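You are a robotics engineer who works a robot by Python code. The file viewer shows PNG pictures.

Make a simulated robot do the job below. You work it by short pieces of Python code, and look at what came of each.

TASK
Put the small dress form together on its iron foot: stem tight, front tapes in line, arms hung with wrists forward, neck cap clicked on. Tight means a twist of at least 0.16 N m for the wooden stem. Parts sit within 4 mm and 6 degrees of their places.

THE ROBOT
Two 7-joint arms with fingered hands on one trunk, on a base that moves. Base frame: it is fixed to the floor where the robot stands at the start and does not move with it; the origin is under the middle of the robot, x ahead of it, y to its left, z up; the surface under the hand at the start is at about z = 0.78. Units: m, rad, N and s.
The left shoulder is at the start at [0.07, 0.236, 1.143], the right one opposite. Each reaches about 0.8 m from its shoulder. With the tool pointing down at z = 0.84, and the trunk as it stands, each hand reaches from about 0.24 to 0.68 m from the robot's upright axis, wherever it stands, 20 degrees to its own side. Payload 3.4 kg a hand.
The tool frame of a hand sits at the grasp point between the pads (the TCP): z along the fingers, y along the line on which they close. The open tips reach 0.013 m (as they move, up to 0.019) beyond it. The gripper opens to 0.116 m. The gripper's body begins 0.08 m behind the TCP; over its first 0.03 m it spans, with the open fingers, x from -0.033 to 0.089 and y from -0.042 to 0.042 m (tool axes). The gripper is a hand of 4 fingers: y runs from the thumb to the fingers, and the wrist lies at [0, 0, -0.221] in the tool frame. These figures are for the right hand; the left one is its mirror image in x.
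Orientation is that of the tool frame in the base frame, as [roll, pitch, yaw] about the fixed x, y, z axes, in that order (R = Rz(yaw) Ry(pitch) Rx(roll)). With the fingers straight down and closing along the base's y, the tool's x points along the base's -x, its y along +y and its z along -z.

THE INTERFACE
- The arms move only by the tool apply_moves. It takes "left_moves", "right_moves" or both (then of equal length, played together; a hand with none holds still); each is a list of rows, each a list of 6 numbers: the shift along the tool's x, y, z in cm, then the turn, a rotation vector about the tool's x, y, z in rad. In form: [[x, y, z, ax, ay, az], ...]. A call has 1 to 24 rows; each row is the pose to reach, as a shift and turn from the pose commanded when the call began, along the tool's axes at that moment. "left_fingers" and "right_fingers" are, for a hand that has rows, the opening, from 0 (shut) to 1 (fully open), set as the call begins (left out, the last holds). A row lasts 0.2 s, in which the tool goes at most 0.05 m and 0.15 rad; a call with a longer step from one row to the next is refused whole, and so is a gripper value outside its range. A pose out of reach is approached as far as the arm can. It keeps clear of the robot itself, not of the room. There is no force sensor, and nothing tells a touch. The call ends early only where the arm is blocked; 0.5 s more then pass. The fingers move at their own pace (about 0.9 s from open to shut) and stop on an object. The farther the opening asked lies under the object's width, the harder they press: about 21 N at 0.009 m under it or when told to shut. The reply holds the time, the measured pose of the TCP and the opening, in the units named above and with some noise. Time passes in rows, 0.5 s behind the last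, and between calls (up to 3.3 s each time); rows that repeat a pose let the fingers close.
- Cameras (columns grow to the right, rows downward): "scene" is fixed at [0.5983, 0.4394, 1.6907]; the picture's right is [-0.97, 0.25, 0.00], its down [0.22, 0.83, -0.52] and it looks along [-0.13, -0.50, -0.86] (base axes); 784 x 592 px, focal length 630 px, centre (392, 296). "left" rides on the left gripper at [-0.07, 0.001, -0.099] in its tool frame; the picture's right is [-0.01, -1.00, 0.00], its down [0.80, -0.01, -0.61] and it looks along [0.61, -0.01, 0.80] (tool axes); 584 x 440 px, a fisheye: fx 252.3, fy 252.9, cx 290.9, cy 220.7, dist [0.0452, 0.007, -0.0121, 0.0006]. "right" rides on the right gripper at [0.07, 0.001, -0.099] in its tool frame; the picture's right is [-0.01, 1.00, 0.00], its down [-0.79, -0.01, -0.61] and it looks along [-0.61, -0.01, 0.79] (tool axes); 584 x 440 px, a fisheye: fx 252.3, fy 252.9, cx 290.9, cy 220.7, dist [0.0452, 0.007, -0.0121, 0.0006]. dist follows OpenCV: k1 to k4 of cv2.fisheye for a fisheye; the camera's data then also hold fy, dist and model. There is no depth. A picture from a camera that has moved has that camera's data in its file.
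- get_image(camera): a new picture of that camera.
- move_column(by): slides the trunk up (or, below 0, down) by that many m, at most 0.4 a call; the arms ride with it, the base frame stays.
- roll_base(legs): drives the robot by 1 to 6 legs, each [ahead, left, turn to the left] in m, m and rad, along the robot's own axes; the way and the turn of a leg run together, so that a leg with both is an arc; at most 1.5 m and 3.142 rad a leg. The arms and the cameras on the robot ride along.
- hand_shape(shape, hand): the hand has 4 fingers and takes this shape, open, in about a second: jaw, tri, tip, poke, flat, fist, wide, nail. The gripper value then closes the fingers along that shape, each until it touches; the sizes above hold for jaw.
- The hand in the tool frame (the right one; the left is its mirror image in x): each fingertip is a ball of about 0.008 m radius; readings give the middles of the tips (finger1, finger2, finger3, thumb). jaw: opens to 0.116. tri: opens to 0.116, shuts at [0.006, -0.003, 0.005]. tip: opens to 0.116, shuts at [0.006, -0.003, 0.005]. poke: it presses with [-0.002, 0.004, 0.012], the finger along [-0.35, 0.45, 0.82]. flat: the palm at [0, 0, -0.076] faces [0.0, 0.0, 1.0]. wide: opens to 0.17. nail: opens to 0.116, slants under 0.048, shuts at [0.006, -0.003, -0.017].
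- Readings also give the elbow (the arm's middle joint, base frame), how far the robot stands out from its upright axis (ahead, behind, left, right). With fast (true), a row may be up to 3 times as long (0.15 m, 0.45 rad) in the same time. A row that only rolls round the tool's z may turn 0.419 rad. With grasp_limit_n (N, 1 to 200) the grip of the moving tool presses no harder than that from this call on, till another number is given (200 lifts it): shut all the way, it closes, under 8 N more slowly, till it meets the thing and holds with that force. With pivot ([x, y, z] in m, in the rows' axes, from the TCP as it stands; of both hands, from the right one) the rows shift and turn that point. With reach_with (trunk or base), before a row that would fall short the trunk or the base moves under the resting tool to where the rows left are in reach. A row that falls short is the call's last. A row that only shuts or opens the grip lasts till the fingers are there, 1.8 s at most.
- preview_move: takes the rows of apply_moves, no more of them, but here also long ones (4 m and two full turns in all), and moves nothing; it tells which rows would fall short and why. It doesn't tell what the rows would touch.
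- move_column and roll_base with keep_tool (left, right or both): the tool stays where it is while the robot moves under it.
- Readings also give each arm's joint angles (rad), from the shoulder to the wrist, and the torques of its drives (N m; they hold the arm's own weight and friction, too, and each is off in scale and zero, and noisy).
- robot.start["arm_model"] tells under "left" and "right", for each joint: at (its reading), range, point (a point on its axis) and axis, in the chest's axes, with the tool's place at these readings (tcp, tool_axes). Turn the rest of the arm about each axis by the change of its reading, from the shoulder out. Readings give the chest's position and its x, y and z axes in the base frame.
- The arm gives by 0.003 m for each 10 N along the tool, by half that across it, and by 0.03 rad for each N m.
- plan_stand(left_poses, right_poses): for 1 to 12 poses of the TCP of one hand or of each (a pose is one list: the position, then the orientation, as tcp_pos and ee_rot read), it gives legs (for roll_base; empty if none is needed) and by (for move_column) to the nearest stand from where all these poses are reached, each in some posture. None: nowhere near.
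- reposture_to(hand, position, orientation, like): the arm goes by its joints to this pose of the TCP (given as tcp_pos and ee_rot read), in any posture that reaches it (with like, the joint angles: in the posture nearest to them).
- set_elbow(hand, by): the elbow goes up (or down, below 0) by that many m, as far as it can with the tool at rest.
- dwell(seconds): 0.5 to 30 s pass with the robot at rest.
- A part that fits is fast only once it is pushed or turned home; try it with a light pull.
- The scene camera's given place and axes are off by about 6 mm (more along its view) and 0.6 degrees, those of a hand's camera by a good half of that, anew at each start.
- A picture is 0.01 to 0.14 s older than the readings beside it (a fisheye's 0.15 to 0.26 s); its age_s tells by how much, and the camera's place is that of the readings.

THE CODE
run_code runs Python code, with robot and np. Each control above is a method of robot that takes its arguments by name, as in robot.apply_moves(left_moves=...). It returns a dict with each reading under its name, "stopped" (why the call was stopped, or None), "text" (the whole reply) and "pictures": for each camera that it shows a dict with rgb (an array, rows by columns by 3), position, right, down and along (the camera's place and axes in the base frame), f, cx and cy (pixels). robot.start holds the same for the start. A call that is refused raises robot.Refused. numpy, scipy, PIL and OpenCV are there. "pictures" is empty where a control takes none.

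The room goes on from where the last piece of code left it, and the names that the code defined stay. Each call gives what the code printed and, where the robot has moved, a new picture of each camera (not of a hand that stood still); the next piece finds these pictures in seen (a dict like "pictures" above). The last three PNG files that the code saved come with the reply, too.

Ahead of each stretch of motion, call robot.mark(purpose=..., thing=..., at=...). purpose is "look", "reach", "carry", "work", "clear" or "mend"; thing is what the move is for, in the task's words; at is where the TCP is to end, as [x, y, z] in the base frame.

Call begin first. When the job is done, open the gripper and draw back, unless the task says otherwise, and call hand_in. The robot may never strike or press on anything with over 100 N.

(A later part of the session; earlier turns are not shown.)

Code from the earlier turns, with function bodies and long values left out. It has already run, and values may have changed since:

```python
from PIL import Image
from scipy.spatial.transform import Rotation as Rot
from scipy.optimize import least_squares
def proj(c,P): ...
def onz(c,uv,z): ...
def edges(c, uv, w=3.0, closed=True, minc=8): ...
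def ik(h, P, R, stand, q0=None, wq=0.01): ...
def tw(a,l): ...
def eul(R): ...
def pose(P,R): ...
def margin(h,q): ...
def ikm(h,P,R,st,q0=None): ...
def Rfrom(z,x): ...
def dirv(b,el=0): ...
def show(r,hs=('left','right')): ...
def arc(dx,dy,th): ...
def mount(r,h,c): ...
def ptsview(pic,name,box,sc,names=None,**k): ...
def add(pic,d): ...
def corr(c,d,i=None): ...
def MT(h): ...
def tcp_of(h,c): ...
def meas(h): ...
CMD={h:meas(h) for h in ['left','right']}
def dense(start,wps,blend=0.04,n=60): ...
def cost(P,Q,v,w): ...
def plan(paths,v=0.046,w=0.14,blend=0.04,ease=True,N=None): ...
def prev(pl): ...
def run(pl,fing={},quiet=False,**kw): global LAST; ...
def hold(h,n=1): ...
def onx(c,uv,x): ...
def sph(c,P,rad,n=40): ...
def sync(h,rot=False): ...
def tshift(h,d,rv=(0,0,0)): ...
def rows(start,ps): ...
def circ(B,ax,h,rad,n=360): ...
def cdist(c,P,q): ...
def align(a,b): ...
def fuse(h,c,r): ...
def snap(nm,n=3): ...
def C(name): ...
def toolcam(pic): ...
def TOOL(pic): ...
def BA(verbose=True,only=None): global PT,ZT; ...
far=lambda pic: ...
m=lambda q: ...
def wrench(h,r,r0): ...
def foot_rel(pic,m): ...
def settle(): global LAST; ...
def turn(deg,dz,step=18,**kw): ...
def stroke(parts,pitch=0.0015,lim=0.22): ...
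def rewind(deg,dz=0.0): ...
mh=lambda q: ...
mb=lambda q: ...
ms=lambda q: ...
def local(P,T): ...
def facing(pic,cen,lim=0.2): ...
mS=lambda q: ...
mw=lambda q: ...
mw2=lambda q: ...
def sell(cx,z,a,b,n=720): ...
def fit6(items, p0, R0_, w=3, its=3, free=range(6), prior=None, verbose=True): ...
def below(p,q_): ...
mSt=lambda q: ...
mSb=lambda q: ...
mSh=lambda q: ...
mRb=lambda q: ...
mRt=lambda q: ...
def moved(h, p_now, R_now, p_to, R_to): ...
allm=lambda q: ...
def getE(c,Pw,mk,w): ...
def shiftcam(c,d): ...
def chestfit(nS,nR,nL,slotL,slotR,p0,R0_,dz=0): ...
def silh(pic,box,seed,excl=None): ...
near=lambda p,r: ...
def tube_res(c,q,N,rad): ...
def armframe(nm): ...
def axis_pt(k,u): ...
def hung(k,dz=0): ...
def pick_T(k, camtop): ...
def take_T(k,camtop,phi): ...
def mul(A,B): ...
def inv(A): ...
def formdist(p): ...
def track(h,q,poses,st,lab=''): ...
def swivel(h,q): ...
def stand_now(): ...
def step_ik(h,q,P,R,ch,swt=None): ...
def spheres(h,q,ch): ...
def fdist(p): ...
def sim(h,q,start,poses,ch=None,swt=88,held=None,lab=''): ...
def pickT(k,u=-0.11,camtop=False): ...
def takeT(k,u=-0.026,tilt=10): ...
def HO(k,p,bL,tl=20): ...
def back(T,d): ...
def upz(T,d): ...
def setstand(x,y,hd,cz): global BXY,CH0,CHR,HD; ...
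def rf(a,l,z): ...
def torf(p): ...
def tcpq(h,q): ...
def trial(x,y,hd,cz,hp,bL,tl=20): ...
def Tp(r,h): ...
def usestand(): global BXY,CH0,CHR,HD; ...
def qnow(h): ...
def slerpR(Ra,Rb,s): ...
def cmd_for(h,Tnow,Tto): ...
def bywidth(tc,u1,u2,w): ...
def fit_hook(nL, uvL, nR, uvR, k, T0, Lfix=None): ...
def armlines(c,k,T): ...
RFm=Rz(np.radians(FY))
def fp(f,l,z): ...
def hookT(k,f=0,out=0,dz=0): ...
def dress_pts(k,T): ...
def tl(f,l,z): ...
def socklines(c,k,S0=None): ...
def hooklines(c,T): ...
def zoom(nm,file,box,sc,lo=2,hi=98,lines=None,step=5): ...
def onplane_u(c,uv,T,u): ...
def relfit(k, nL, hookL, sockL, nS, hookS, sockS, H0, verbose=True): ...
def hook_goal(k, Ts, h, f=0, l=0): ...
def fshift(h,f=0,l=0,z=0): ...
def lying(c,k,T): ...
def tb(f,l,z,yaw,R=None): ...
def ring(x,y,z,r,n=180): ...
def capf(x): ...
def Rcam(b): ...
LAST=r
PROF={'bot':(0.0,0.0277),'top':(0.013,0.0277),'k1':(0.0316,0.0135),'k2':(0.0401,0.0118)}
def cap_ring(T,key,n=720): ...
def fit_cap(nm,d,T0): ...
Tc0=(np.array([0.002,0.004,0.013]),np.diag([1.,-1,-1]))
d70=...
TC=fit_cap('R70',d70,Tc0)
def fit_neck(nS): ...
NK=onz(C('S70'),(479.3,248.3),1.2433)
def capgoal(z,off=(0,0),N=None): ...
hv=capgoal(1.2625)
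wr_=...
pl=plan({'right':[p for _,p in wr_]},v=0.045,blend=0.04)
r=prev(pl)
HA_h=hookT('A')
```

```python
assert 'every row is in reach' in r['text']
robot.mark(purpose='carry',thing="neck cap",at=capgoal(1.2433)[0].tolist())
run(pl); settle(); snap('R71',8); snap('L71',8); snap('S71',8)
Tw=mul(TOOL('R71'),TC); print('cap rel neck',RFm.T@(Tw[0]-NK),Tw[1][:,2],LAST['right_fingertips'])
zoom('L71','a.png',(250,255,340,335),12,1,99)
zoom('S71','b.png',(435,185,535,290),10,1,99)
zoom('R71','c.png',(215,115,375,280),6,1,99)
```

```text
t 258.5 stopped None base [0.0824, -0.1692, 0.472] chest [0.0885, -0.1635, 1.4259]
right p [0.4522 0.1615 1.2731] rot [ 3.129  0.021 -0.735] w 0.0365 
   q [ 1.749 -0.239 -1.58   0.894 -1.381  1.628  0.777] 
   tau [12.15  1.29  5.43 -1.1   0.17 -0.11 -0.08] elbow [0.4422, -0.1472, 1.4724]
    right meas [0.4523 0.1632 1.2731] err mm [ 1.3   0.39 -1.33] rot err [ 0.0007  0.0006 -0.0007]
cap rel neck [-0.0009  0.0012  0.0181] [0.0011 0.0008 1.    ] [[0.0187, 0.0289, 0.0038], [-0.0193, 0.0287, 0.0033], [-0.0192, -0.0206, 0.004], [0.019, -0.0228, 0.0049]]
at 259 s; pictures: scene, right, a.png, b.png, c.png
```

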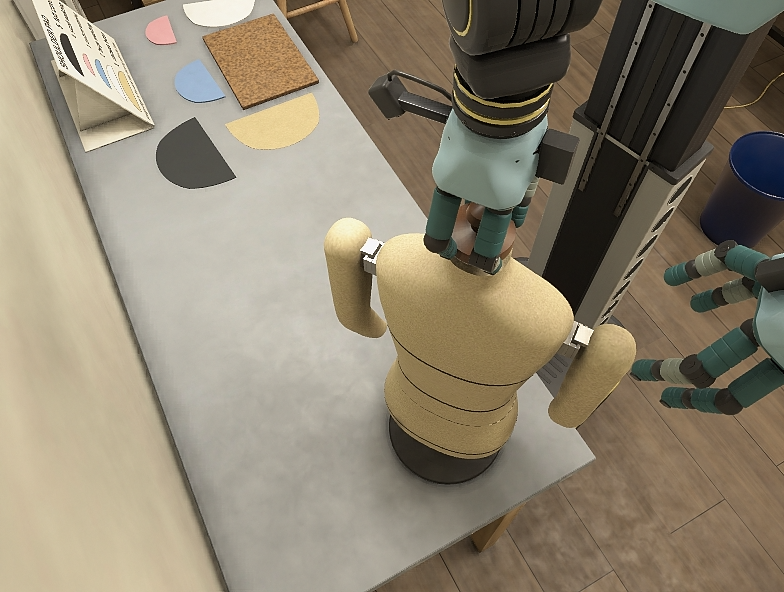

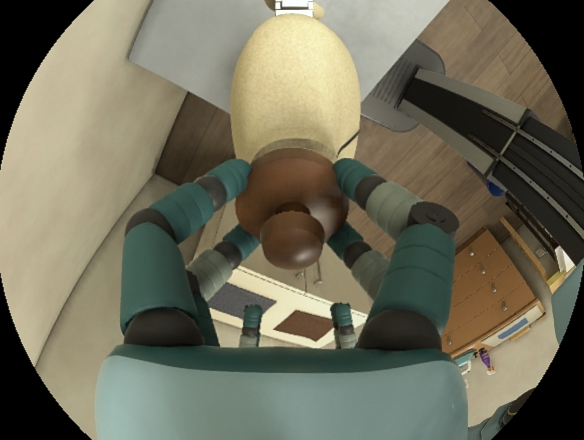

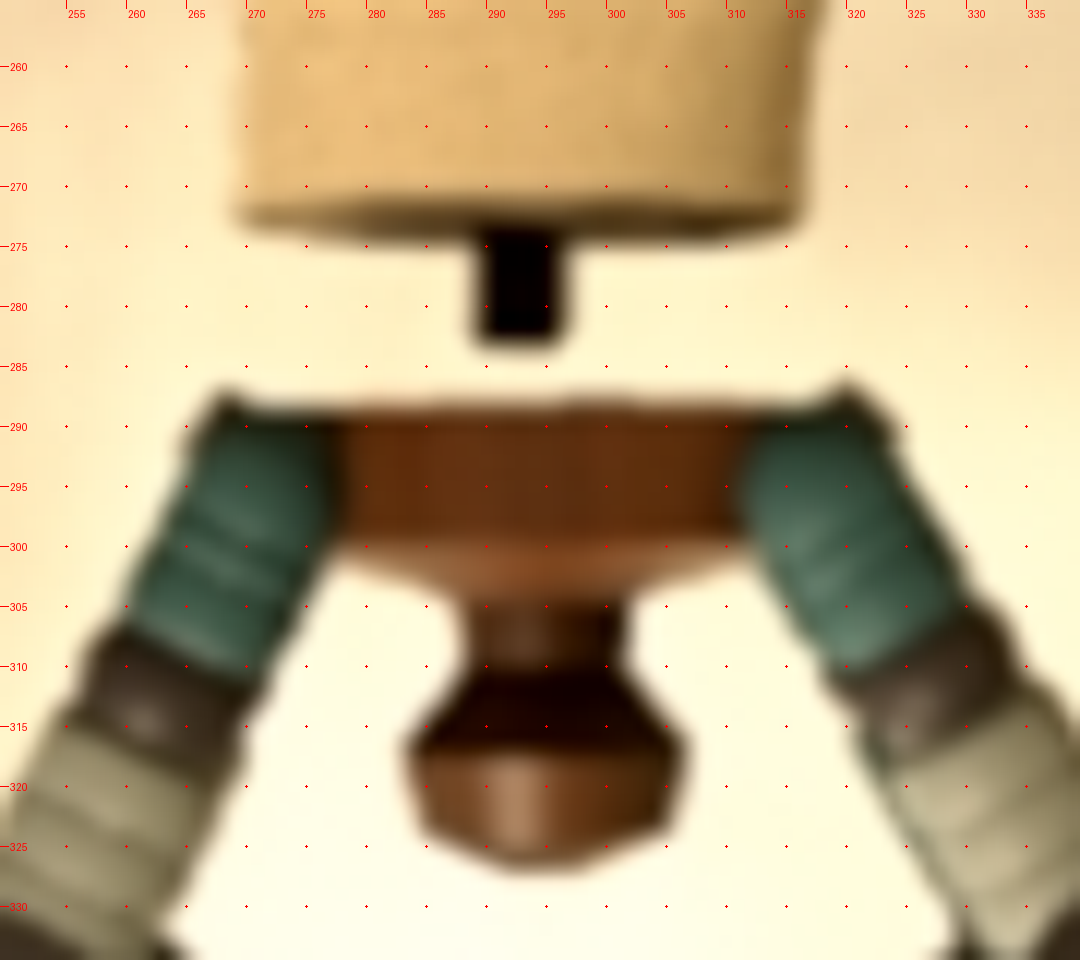

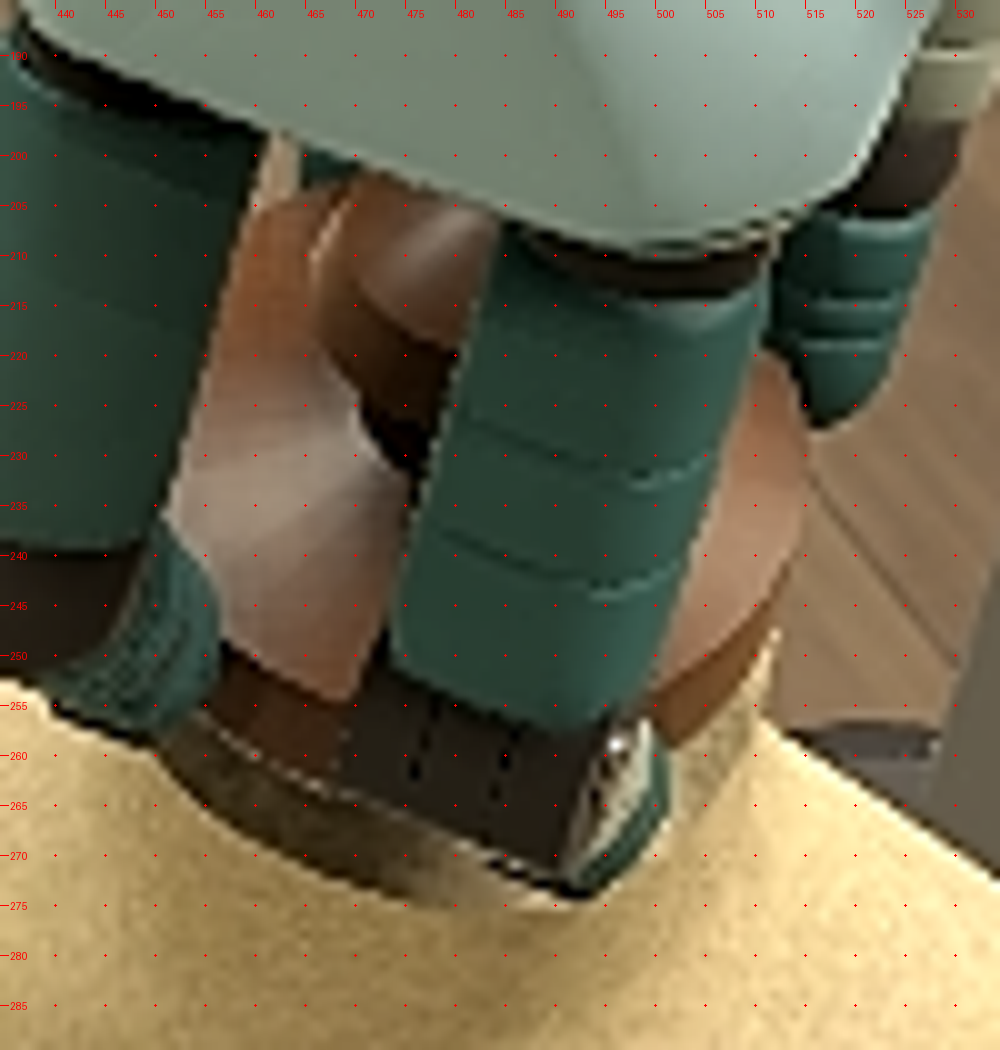

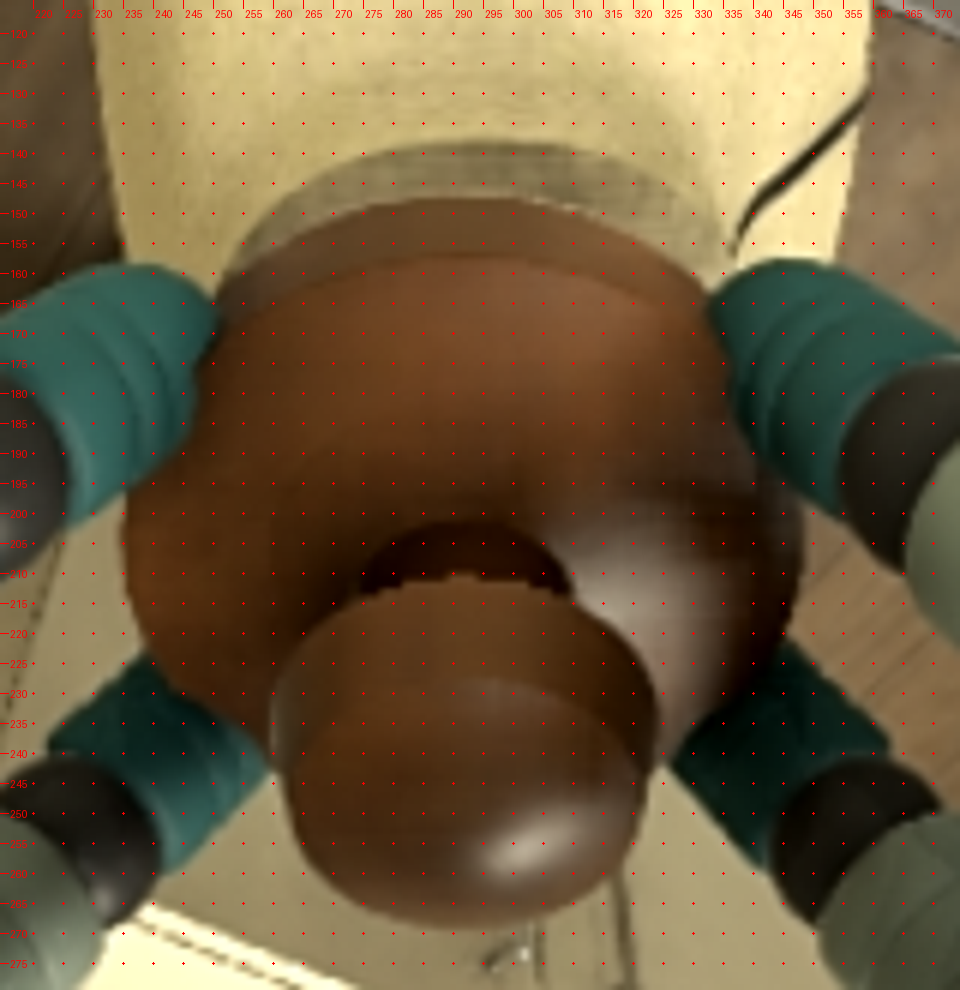

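```python
d71={'bot':[(256,158.7),(266,152.3),(280,148.2),(292,147.2),(306,148.5),(318,152.8),(328,159.5)],
     'top':[(252,171.5),(262,164),(276,159),(291,157.2),(306,159),(320,164.3),(331,171.5),(234.7,202),(236.3,215),(348.3,202),(346.5,215)],
     'k1':[(259.3,235),(324,235),(268,218.5),(278,212.7),(292,210.2),(307,212.8),(317,219)],
     'k2':[(273,234),(292,227.3),(310,233),(263,249),(321.3,249),(275,265.5),(292,269),(308,265.5)]}
TC2=fit_cap('R71',d71,TC); print(TC2)
cS,cL,cR=C('S71'),C('L71'),C('R71')
def rres(c,P,uv,s):
    pr=proj(c,P); n=len(pr); out=[]
    for u in uv:
        i=np.argmin(np.linalg.norm(pr-u,axis=1)); t=pr[(i+1)%n]-pr[i-1]; n_=np.array([t[1],-t[0]])/np.linalg.norm(t); out.append((np.array(u)-pr[i])@n_/s)
    return out
Stop=[(450.7,236),(456.5,248.5),(462,252),(469,254.8),(500,253),(507,248.5),(512.5,242),(515,232),(514,224),(461,205.5)]
Sbot=[(455,256.5),(462,260.7),(468,263.3),(503,258),(509,252.5)]
def f(x):
    p=NK+RFm@x[:3]; T=(p,np.eye(3))
    res=rres(cS,cap_ring(T,'top',1440),Stop,0.5)+rres(cS,cap_ring(T,'bot',1440),Sbot,0.5)
    b=proj(cL,NK)[0]; res+=list((proj(cL,p)[0]-b-np.array([2.05,15.1]))/0.3)
    return np.array(res)
s=least_squares(f,[-0.002,0,0.017],x_scale=0.001); print('scene+left: cap rel pin (front,left,up) mm',s.x*1000,f(s.x).round(1))
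# right camera: neck's near edge against cap
Tw=mul(TOOL('R71'),TC2)
for lat in (-0.002,-0.001,0,0.001,0.002):
    n_=Tw[0]-RFm@np.array([-0.00235,lat,0.017]); print('lat',lat,'neck edge row',proj(cR,n_+dirv(318)*0.0275)[0].round(1))
print('neck half width in S:',[ (RFm.T@(onz(C('S70'),u,1.2433)-NK)).round(4) for u in [(447.5,240),(446.3,247),(511.7,250),(510.5,257)]])
print('R37 neck edge',RFm.T@(onz(C('R37'),(289,136.5),1.2433)-onz(C('R37'),(287.3,178.5),1.2433)))
```

```text
[-0.0001 -0.0008 -0.     -0.0097 -0.0122] res [ 0.4  0.1  1.   1.2  0.2 -0.1  0.1  0.6 -1.2 -1.1 -1.1 -0.5  0.5  1.  -0.2  0.5 -0.5  0.2 -2.1 -1.4 -0.4 -0.4 -0.4 -0.8 -1.   2.3 -0.4  2.2  0.5  0.   0.1  0.8  0.7 -0.1 -0.1]
(array([0.002 , 0.0036, 0.0119]), array([[ 0.9999, -0.    , -0.0102],
       [-0.    , -1.    ,  0.0024],
       [-0.0102, -0.0024, -0.9999]]))
scene+left: cap rel pin (front,left,up) mm [-2.3515  1.2723 17.2146] [ 4.1 -2.1 -1.6 -0.8  0.2 -0.  -0.4  0.2 -0.1 -1.  -0.6  0.5  0.6  1.5 -0.  -0.3  0.1]
lat -0.002 neck edge row [294.5 131.6]
lat -0.001 neck edge row [294.5 133.4]
lat 0 neck edge row [294.6 135.1]
lat 0.001 neck edge row [294.6 136.9]
lat 0.002 neck edge row [294.6 138.7]
neck half width in S: [array([-0.0042,  0.0279,  0.    ]), array([-0.0114,  0.0258,  0.    ]), array([ 0.0107, -0.0254,  0.    ]), array([ 0.0035, -0.0272,  0.    ])]
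R37 neck edge [0.0006 0.0274 0.    ]
at 259 s; pictures: none, as the robot has not moved
```

```python
run({'right':[fshift('right',0.0024,-0.0015,-0.0035)]}); settle(); snap('R72',8); snap('L72',8); snap('S72',8)
zoom('L72','a.png',(250,255,340,335),12,1,99)
zoom('S72','b.png',(435,185,535,290),10,1,99)
zoom('R72','c.png',(235,125,355,215),8,1,99)
```

```text
t 259.9 stopped None base [0.0824, -0.1692, 0.472] chest [0.0886, -0.1636, 1.4259]
right p [0.4497 0.1605 1.2688] rot [ 3.129  0.023 -0.736] w 0.0365 
   q [ 1.744 -0.227 -1.583  0.925 -1.382  1.62   0.794] 
   tau [12.16  1.01  5.69 -1.03  0.21 -0.17 -0.09] elbow [0.4402, -0.1482, 1.4671]
    right meas [0.4496 0.1606 1.2692] err mm [ 1.37 -1.42 -1.65] rot err [0.0021 0.0008 0.    ]
at 260 s; pictures: scene, right, a.png, b.png, c.png
```

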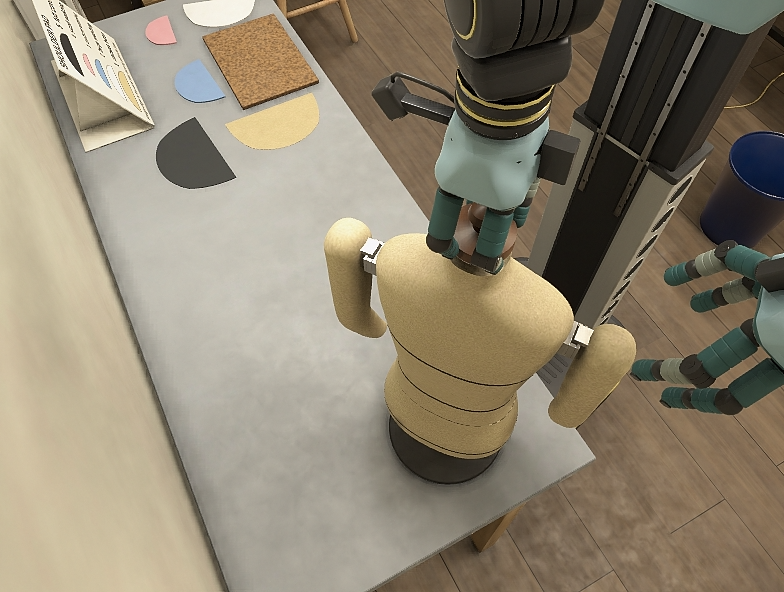

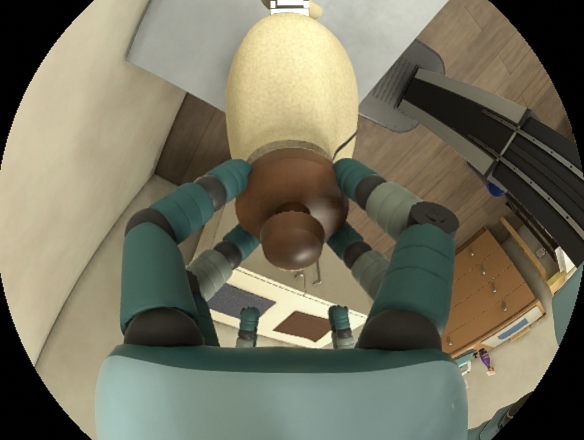

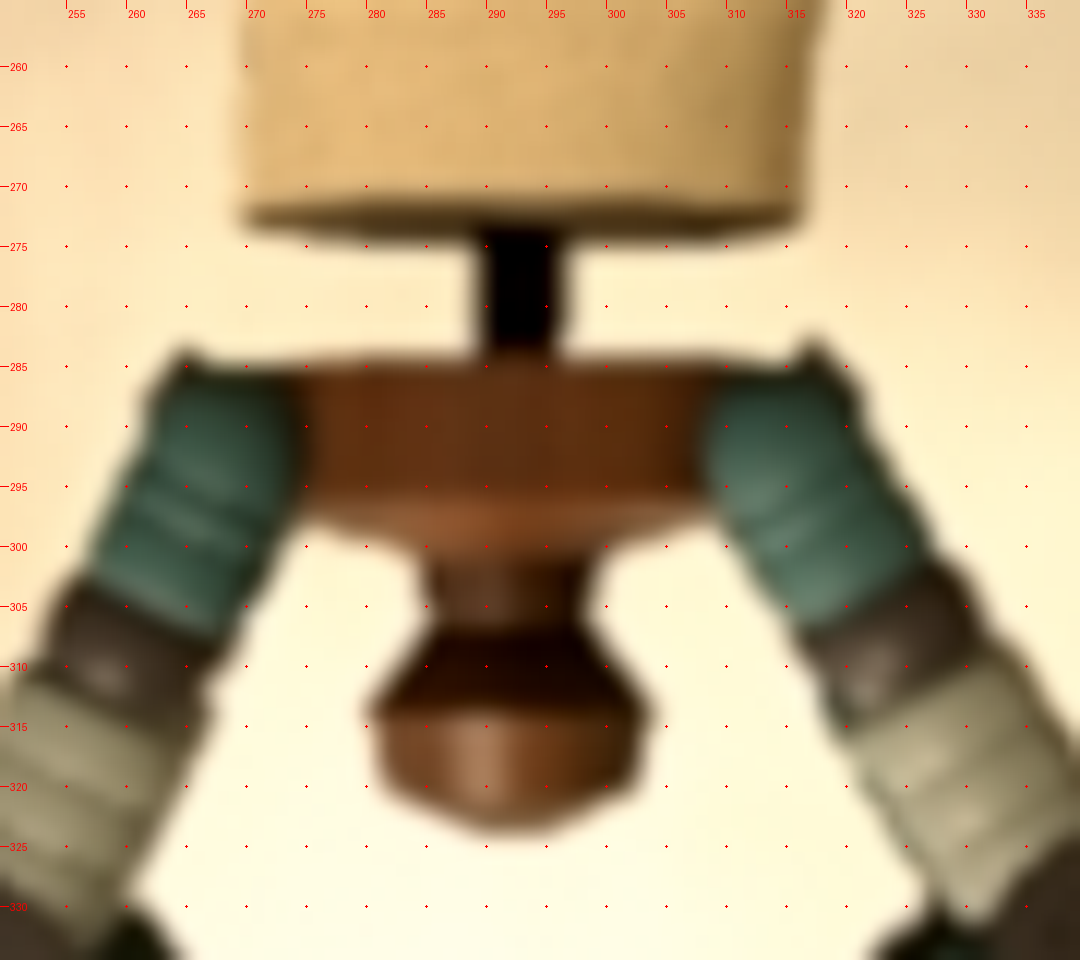

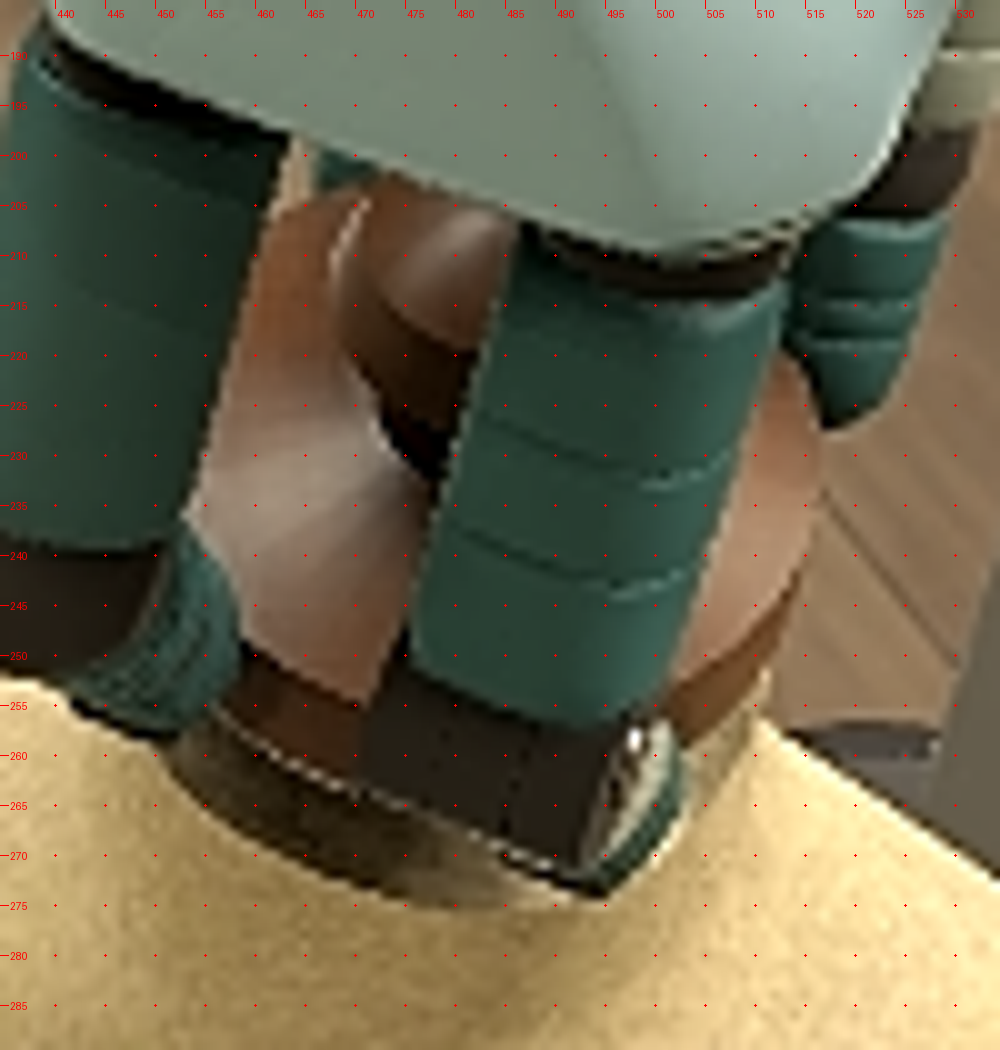

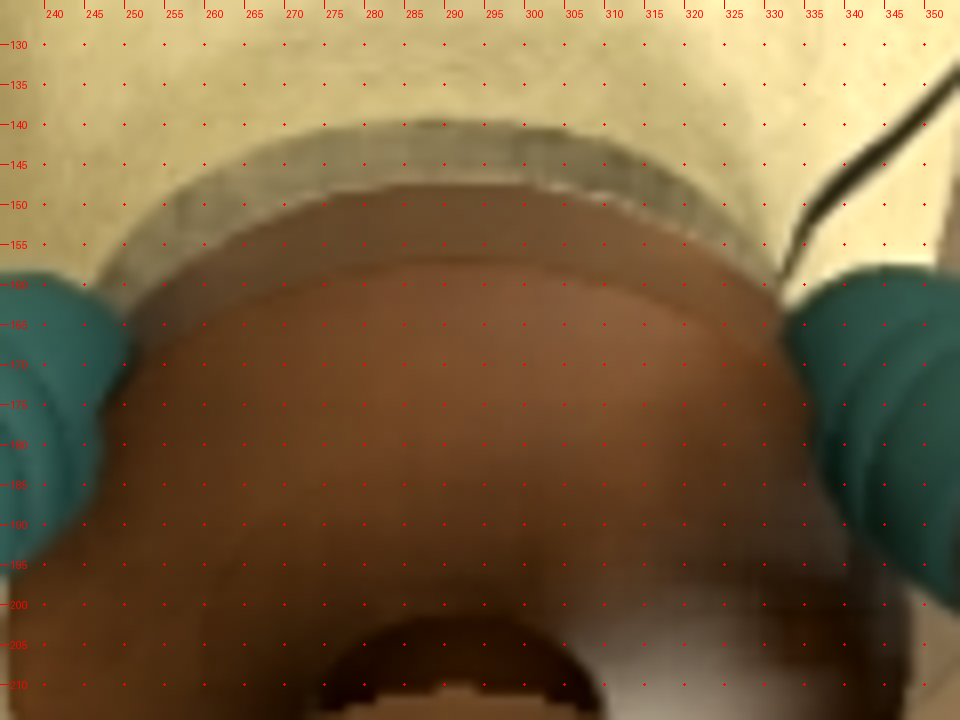

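```python
cS,cL=C('S72'),C('L72')
Stop=[(u+2.1,v-0.1) for u,v in Stop]; Sbot=[(u+2.1,v-0.1) for u,v in Sbot]
def f(x):
    p=NK+RFm@x[:3]; T=(p,np.eye(3))
    res=rres(cS,cap_ring(T,'top',1440),Stop[1:],0.5)+rres(cS,cap_ring(T,'bot',1440),Sbot,0.5)
    b=proj(cL,NK)[0]; res+=list((proj(cL,p)[0]-b-np.array([-1.0,11.8]))/0.3)
    return np.array(res)
s=least_squares(f,[0,0,0.013],x_scale=0.001); print('cap rel pin mm',s.x*1000)
Tw=mul(TOOL('R72'),TC2)
print([ (lat,proj(C('R72'),Tw[0]-RFm@np.array([0.0011,lat,0.0133])+dirv(318)*0.0275)[0].round(1)) for lat in (-0.001,0,0.001)],'seen 139.3')
r0=LAST
df=-0.0007; dl=float(np.clip(-(s.x[1]+0.0003)/2,-0.0007,0.0007))
run({'right':[fshift('right',df,dl,-0.001),fshift('right',df,dl,-0.004),fshift('right',df,dl,-0.007)]}); settle(); snap('R73',6); snap('L73',8); snap('S73',4)
print(wrench('right',LAST,r0),LAST['right_fingertips'])
zoom('L73','a.png',(250,255,340,335),12,1,99)
zoom('R73','c.png',(235,125,355,215),8,1,99)
```

```text
cap rel pin mm [ 0.8975  0.4565 13.4727]
[(-0.001, array([288.1, 135.8])), (0, array([288.1, 137.6])), (0.001, array([288.2, 139.4]))] seen 139.3
t 261.6 stopped None base [0.0824, -0.1692, 0.472] chest [0.0885, -0.1634, 1.4259]
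right p [0.4505 0.1605 1.2628] rot [ 3.127  0.024 -0.733] w 0.0363 
   q [ 1.731 -0.225 -1.592  0.93  -1.388  1.609  0.796] 
   tau [11.88  1.2   5.3  -0.83  0.1  -0.18 -0.07] elbow [0.445, -0.1511, 1.4649]
    right meas [0.4491 0.1601 1.2625] err mm [ 0.63 -2.63 -1.39] rot err [ 0.0007  0.0014 -0.0001]
[ 0.1184 -0.8187  0.4946  0.1732  0.0975 -0.0414] [[0.0187, 0.0289, 0.0038], [-0.0193, 0.0287, 0.0033], [-0.0192, -0.0206, 0.004], [0.019, -0.0228, 0.0049]]
at 262 s; pictures: scene, right, a.png, c.png
```

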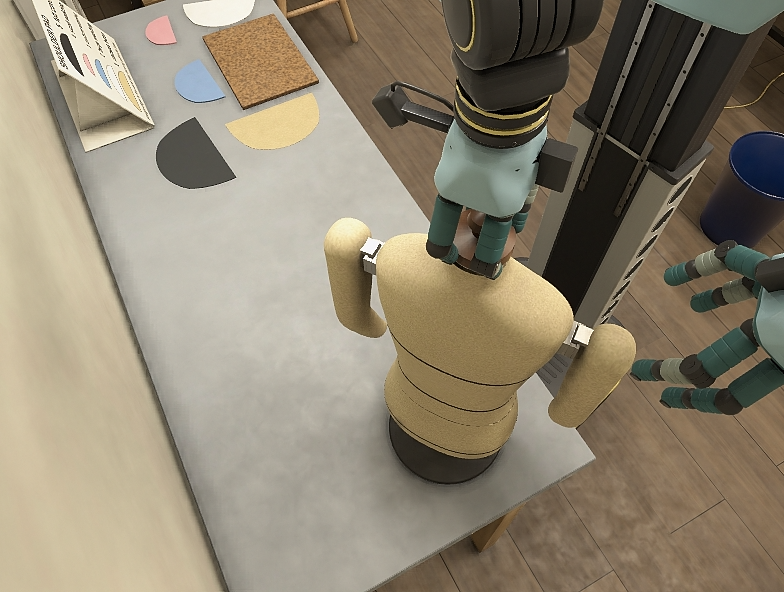

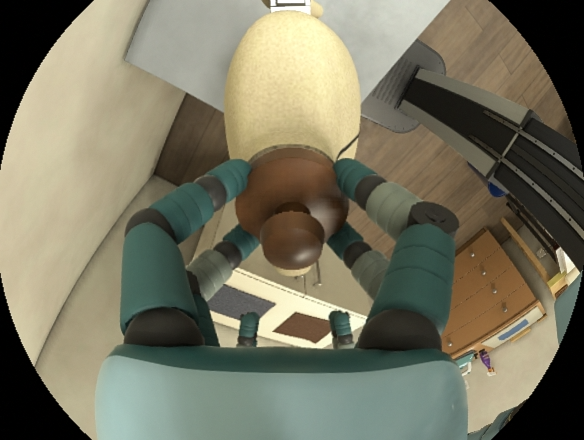

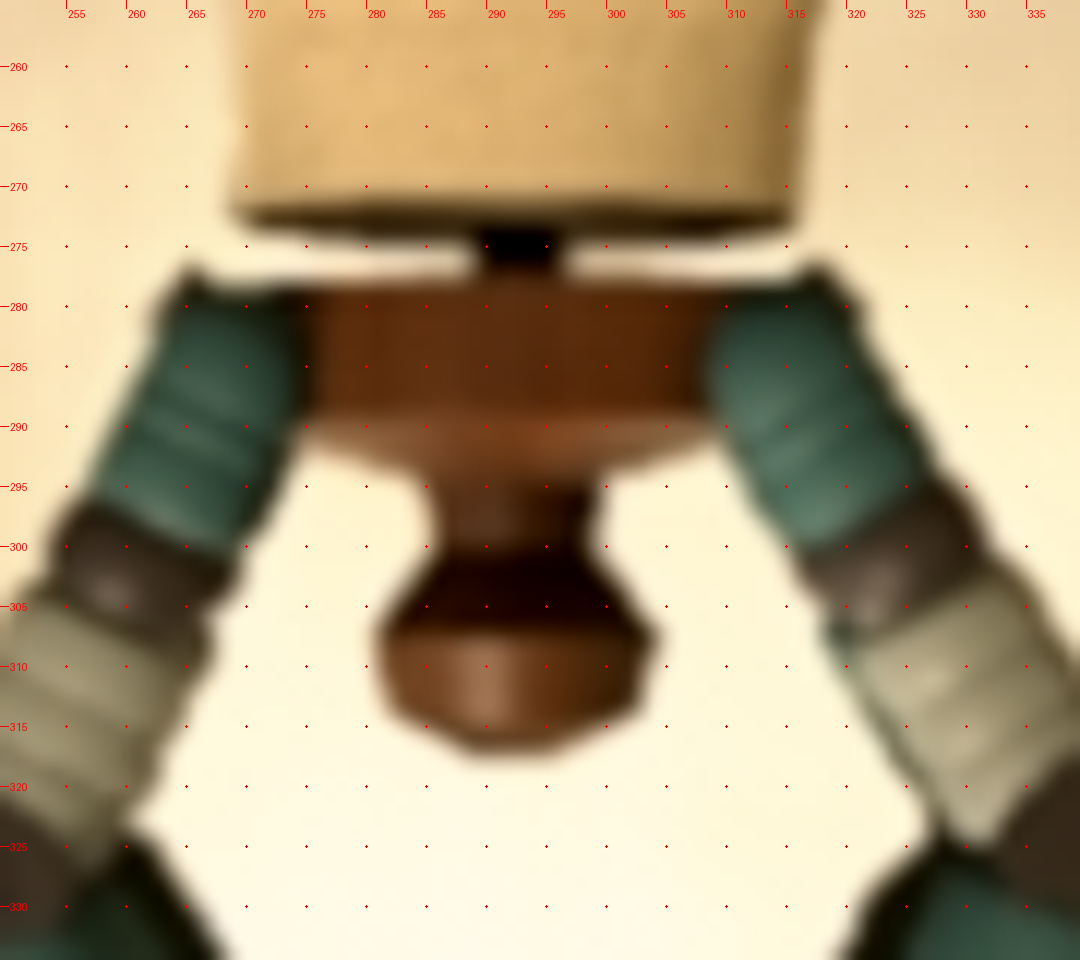

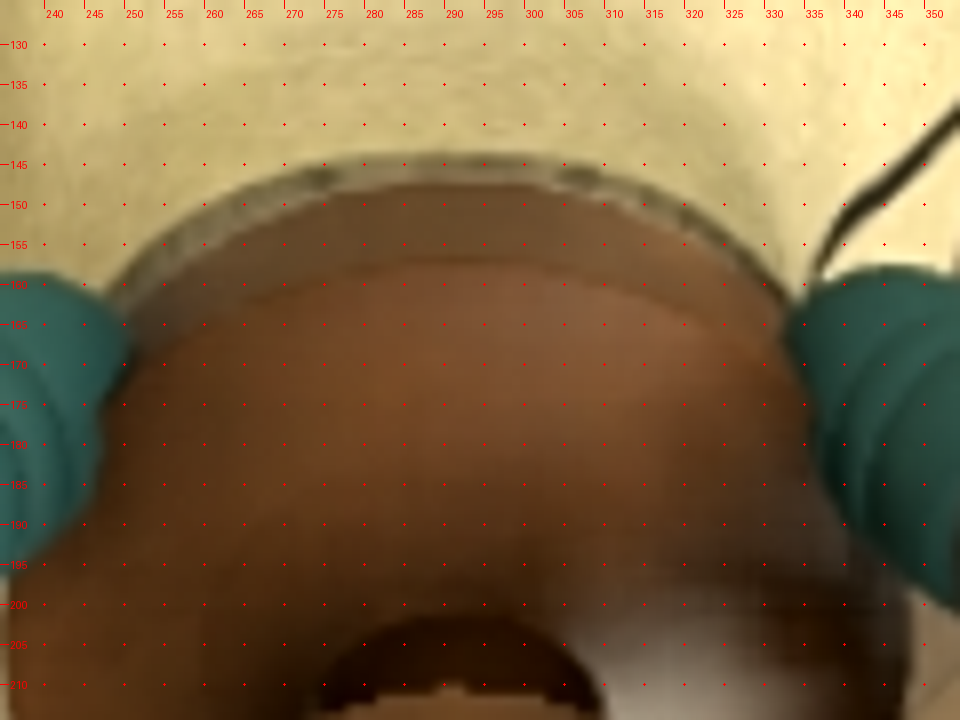

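```python
robot.mark(purpose='work',thing="neck cap",at=(CMD['right'][0]+[0,0,-0.008]).tolist())
r0=LAST; PZ0=CMD['right'][0].copy()
run({'right':[fshift('right',0,0,-0.003),fshift('right',0,0,-0.006),fshift('right',0,0,-0.008),fshift('right',0,0,-0.0097)]}); print(wrench('right',LAST,r0)); settle(); snap('R74',6); snap('L74',8); snap('S74',4)
print(wrench('right',LAST,r0),LAST['right_fingertips'],LAST['right_joint torques'])
zoom('L74','a.png',(250,255,340,335),12,1,99)
zoom('R74','c.png',(235,125,355,215),8,1,99)
```

```text
t 263.6 stopped None base [0.0824, -0.1692, 0.472] chest [0.0873, -0.1636, 1.4247]
right p [0.4496 0.1603 1.2561] rot [ 3.13   0.025 -0.735] w 0.0365 
   q [ 1.721 -0.223 -1.599  0.937 -1.395  1.595  0.799] 
   tau [ 8.97  0.03  3.32  0.26  0.29 -0.06 -0.05] elbow [0.4432, -0.1493, 1.4629]
    right meas [0.4483 0.1604 1.2568] err mm [-0.18 -2.4   2.61] rot err [ 0.0045 -0.0001 -0.0011]
[1.8986 0.4862 8.5327 0.0226 0.1796 0.0094]
[ 1.407   1.1082  8.644  -0.089  -0.0048  0.0301] [[0.0187, 0.0289, 0.0038], [-0.0193, 0.0287, 0.0033], [-0.0192, -0.0206, 0.004], [0.0187, -0.0228, 0.0039]] [8.61, 0.65, 3.49, 0.17, 0.36, -0.04, -0.03]
at 264 s; pictures: scene, right, a.png, c.png
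```

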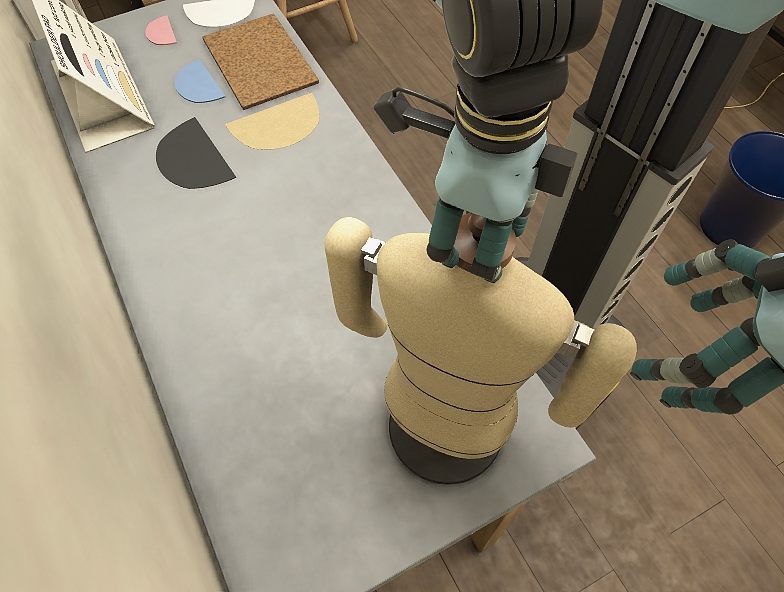

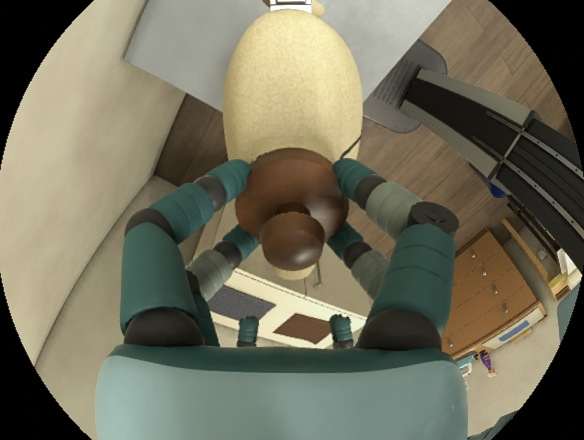

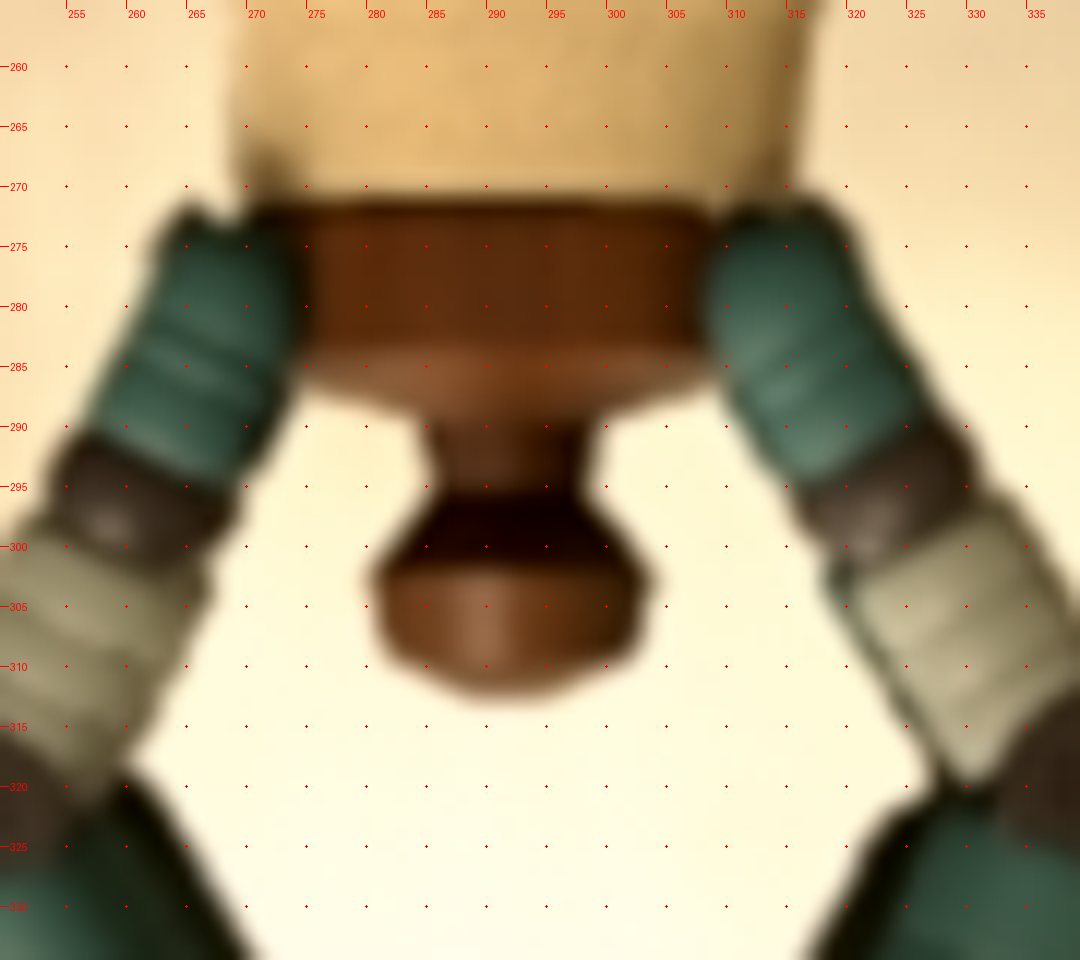

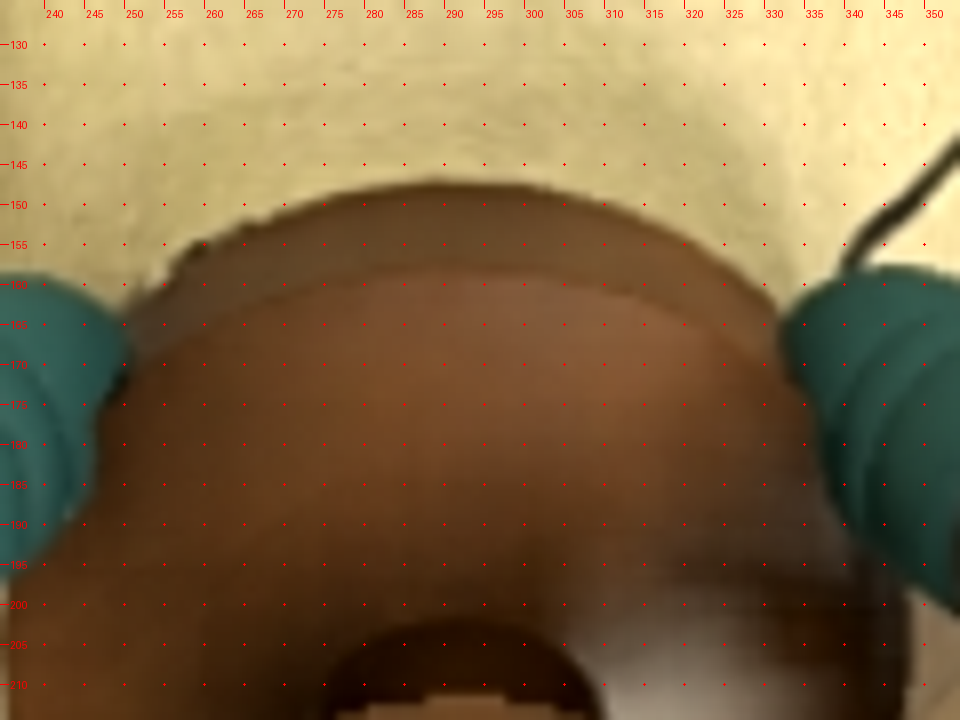

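```python
run({'right':[fshift('right',0,0,-0.0025),fshift('right',0,0,-0.0053)]}); print(wrench('right',LAST,r0)); snap('R75',4); snap('L75',8)
print(LAST['right_fingertips'])
def strip(names,file,box=(255,258,335,322),sc=6):
    ims=[np.asarray(C(n)['rgb'],float)[box[1]:box[3],box[0]:box[2]][::-1] for n in names]
    a=np.hstack([np.pad(i,((0,0),(0,1),(0,0))) for i in ims])
    Image.fromarray(np.clip(a,0,255).astype(np.uint8)).resize((a.shape[1]*sc,a.shape[0]*sc),Image.BICUBIC).save(file)
strip(['L73','L74','L75'],'a.png')
def colprof(n,cols,rows_):
    a=np.asarray(C(n)['rgb'],float).sum(2); return a[rows_[0]:rows_[1],cols[0]:cols[1]].mean(1).round()
for n in ('L74','L75'): print(n,colprof(n,(280,305),(267,287)),colprof(n,(289,295),(308,317)))
```

```text
t 265.1 stopped None base [0.0824, -0.1692, 0.472] chest [0.0852, -0.1648, 1.4258]
right p [0.448  0.1593 1.2542] rot [ 3.134  0.027 -0.733] w 0.0375 
   q [ 1.717 -0.22  -1.6    0.942 -1.398  1.59   0.801] 
   tau [ 4.01 -0.07  0.66  0.56  0.39  0.23 -0.11] elbow [0.4461, -0.1506, 1.4606]
    right meas [0.4492 0.1594 1.2538] err mm [ 0.72 -3.38  4.92] rot err [ 0.005  -0.0022 -0.0007]
[ 1.3948  1.7274 19.4195 -0.0072 -0.0686 -0.0502]
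[[0.0187, 0.0289, 0.0038], [-0.0193, 0.0287, 0.0033], [-0.0192, -0.0206, 0.004], [0.0186, -0.0233, 0.0033]]
L74 [526. 531. 536. 482. 298. 160. 177. 196. 201. 202. 203. 204. 205. 205. 206. 206. 223. 262. 285. 286.] [315. 313. 307. 317. 405. 575. 712. 732. 734.]
L75 [524. 526. 521. 456. 292. 181. 186. 195. 199. 201. 203. 205. 207. 207. 211. 237. 277. 292. 288. 285.] [308. 307. 330. 432. 598. 720. 736. 737. 738.]
at 265 s; pictures: scene, a.png
```

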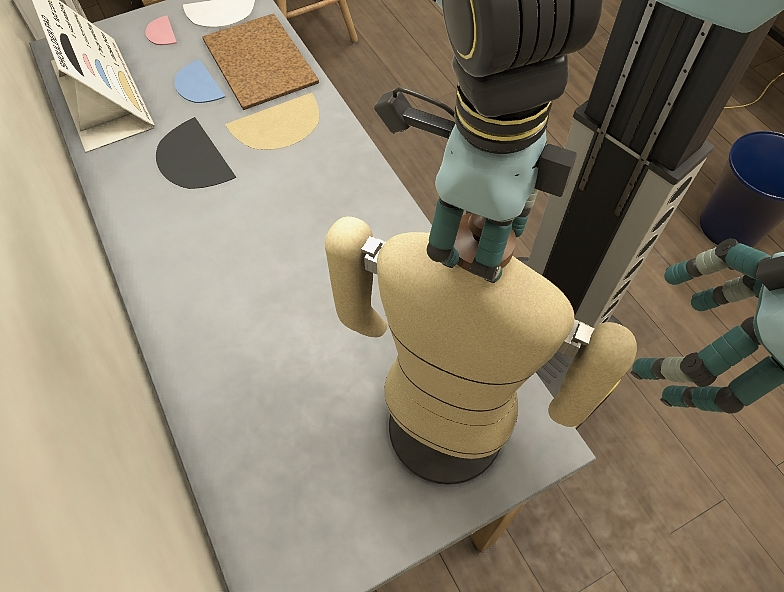

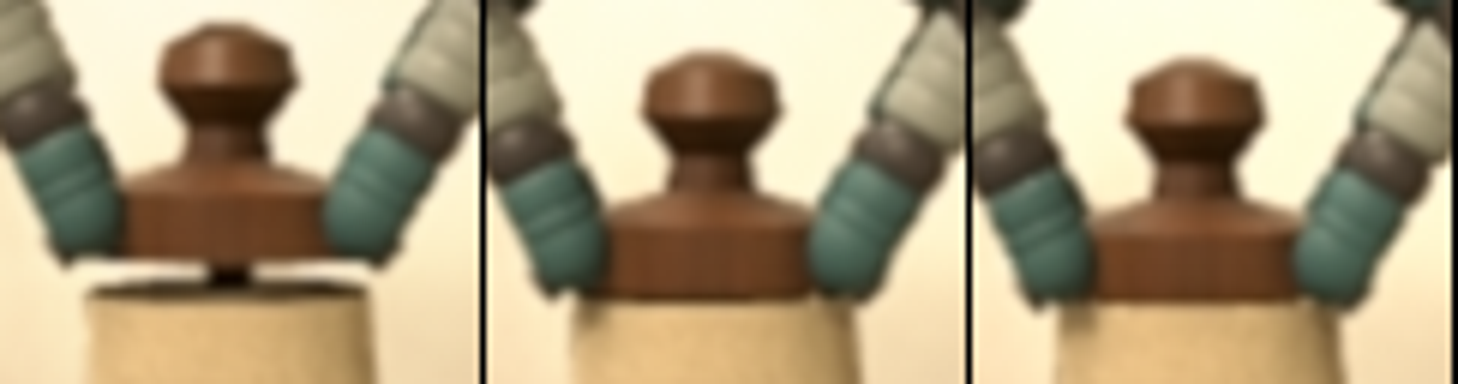

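```python
P,R=CMD['right']
run({'right':[(np.r_[P[:2],PZ0[2]-0.011],R),(np.r_[P[:2],PZ0[2]-0.0075],R),(np.r_[P[:2],PZ0[2]-0.0050],R)]}); print(wrench('right',LAST,r0)); settle(); print(wrench('right',LAST,r0)); snap('R76',4); snap('L76',8); snap('S76',4)
print(LAST['right_fingertips'])
strip(['L74','L75','L76'],'a.png')
for n in ('L75','L76'): print(n,colprof(n,(280,305),(267,287)),colprof(n,(289,295),(308,317)))
```

```text
t 266.1 stopped None base [0.0824, -0.1692, 0.472] chest [0.0881, -0.1624, 1.4251]
right p [0.4509 0.1617 1.2563] rot [ 3.129  0.023 -0.736] w 0.0375 
   q [ 1.721 -0.222 -1.597  0.941 -1.393  1.597  0.801] 
   tau [14.75  2.33  6.64 -0.52  0.23 -0.07 -0.06] elbow [0.4447, -0.1501, 1.4648]
    right meas [0.45   0.1622 1.2553] err mm [ 1.51 -0.58 -3.6 ] rot err [0.0024 0.0015 0.0003]
[ 0.3187  1.8181 -5.4218 -0.2227 -0.009   0.0027]
[ 0.2271  0.7912 -3.6579 -0.0643  0.0529  0.0602]
[[0.0187, 0.0289, 0.0038], [-0.0193, 0.0287, 0.0033], [-0.0192, -0.0206, 0.004], [0.0185, -0.0217, 0.0028]]
L75 [524. 526. 521. 456. 292. 181. 186. 195. 199. 201. 203. 205. 207. 207. 211. 237. 277. 292. 288. 285.] [308. 307. 330. 432. 598. 720. 736. 737. 738.]
L76 [509. 505. 507. 501. 443. 302. 191. 181. 190. 196. 199. 202. 203. 204. 204. 208. 231. 270. 288. 286.] [308. 308. 310. 332. 429. 594. 714. 733. 734.]
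at 267 s; pictures: scene, a.png
```

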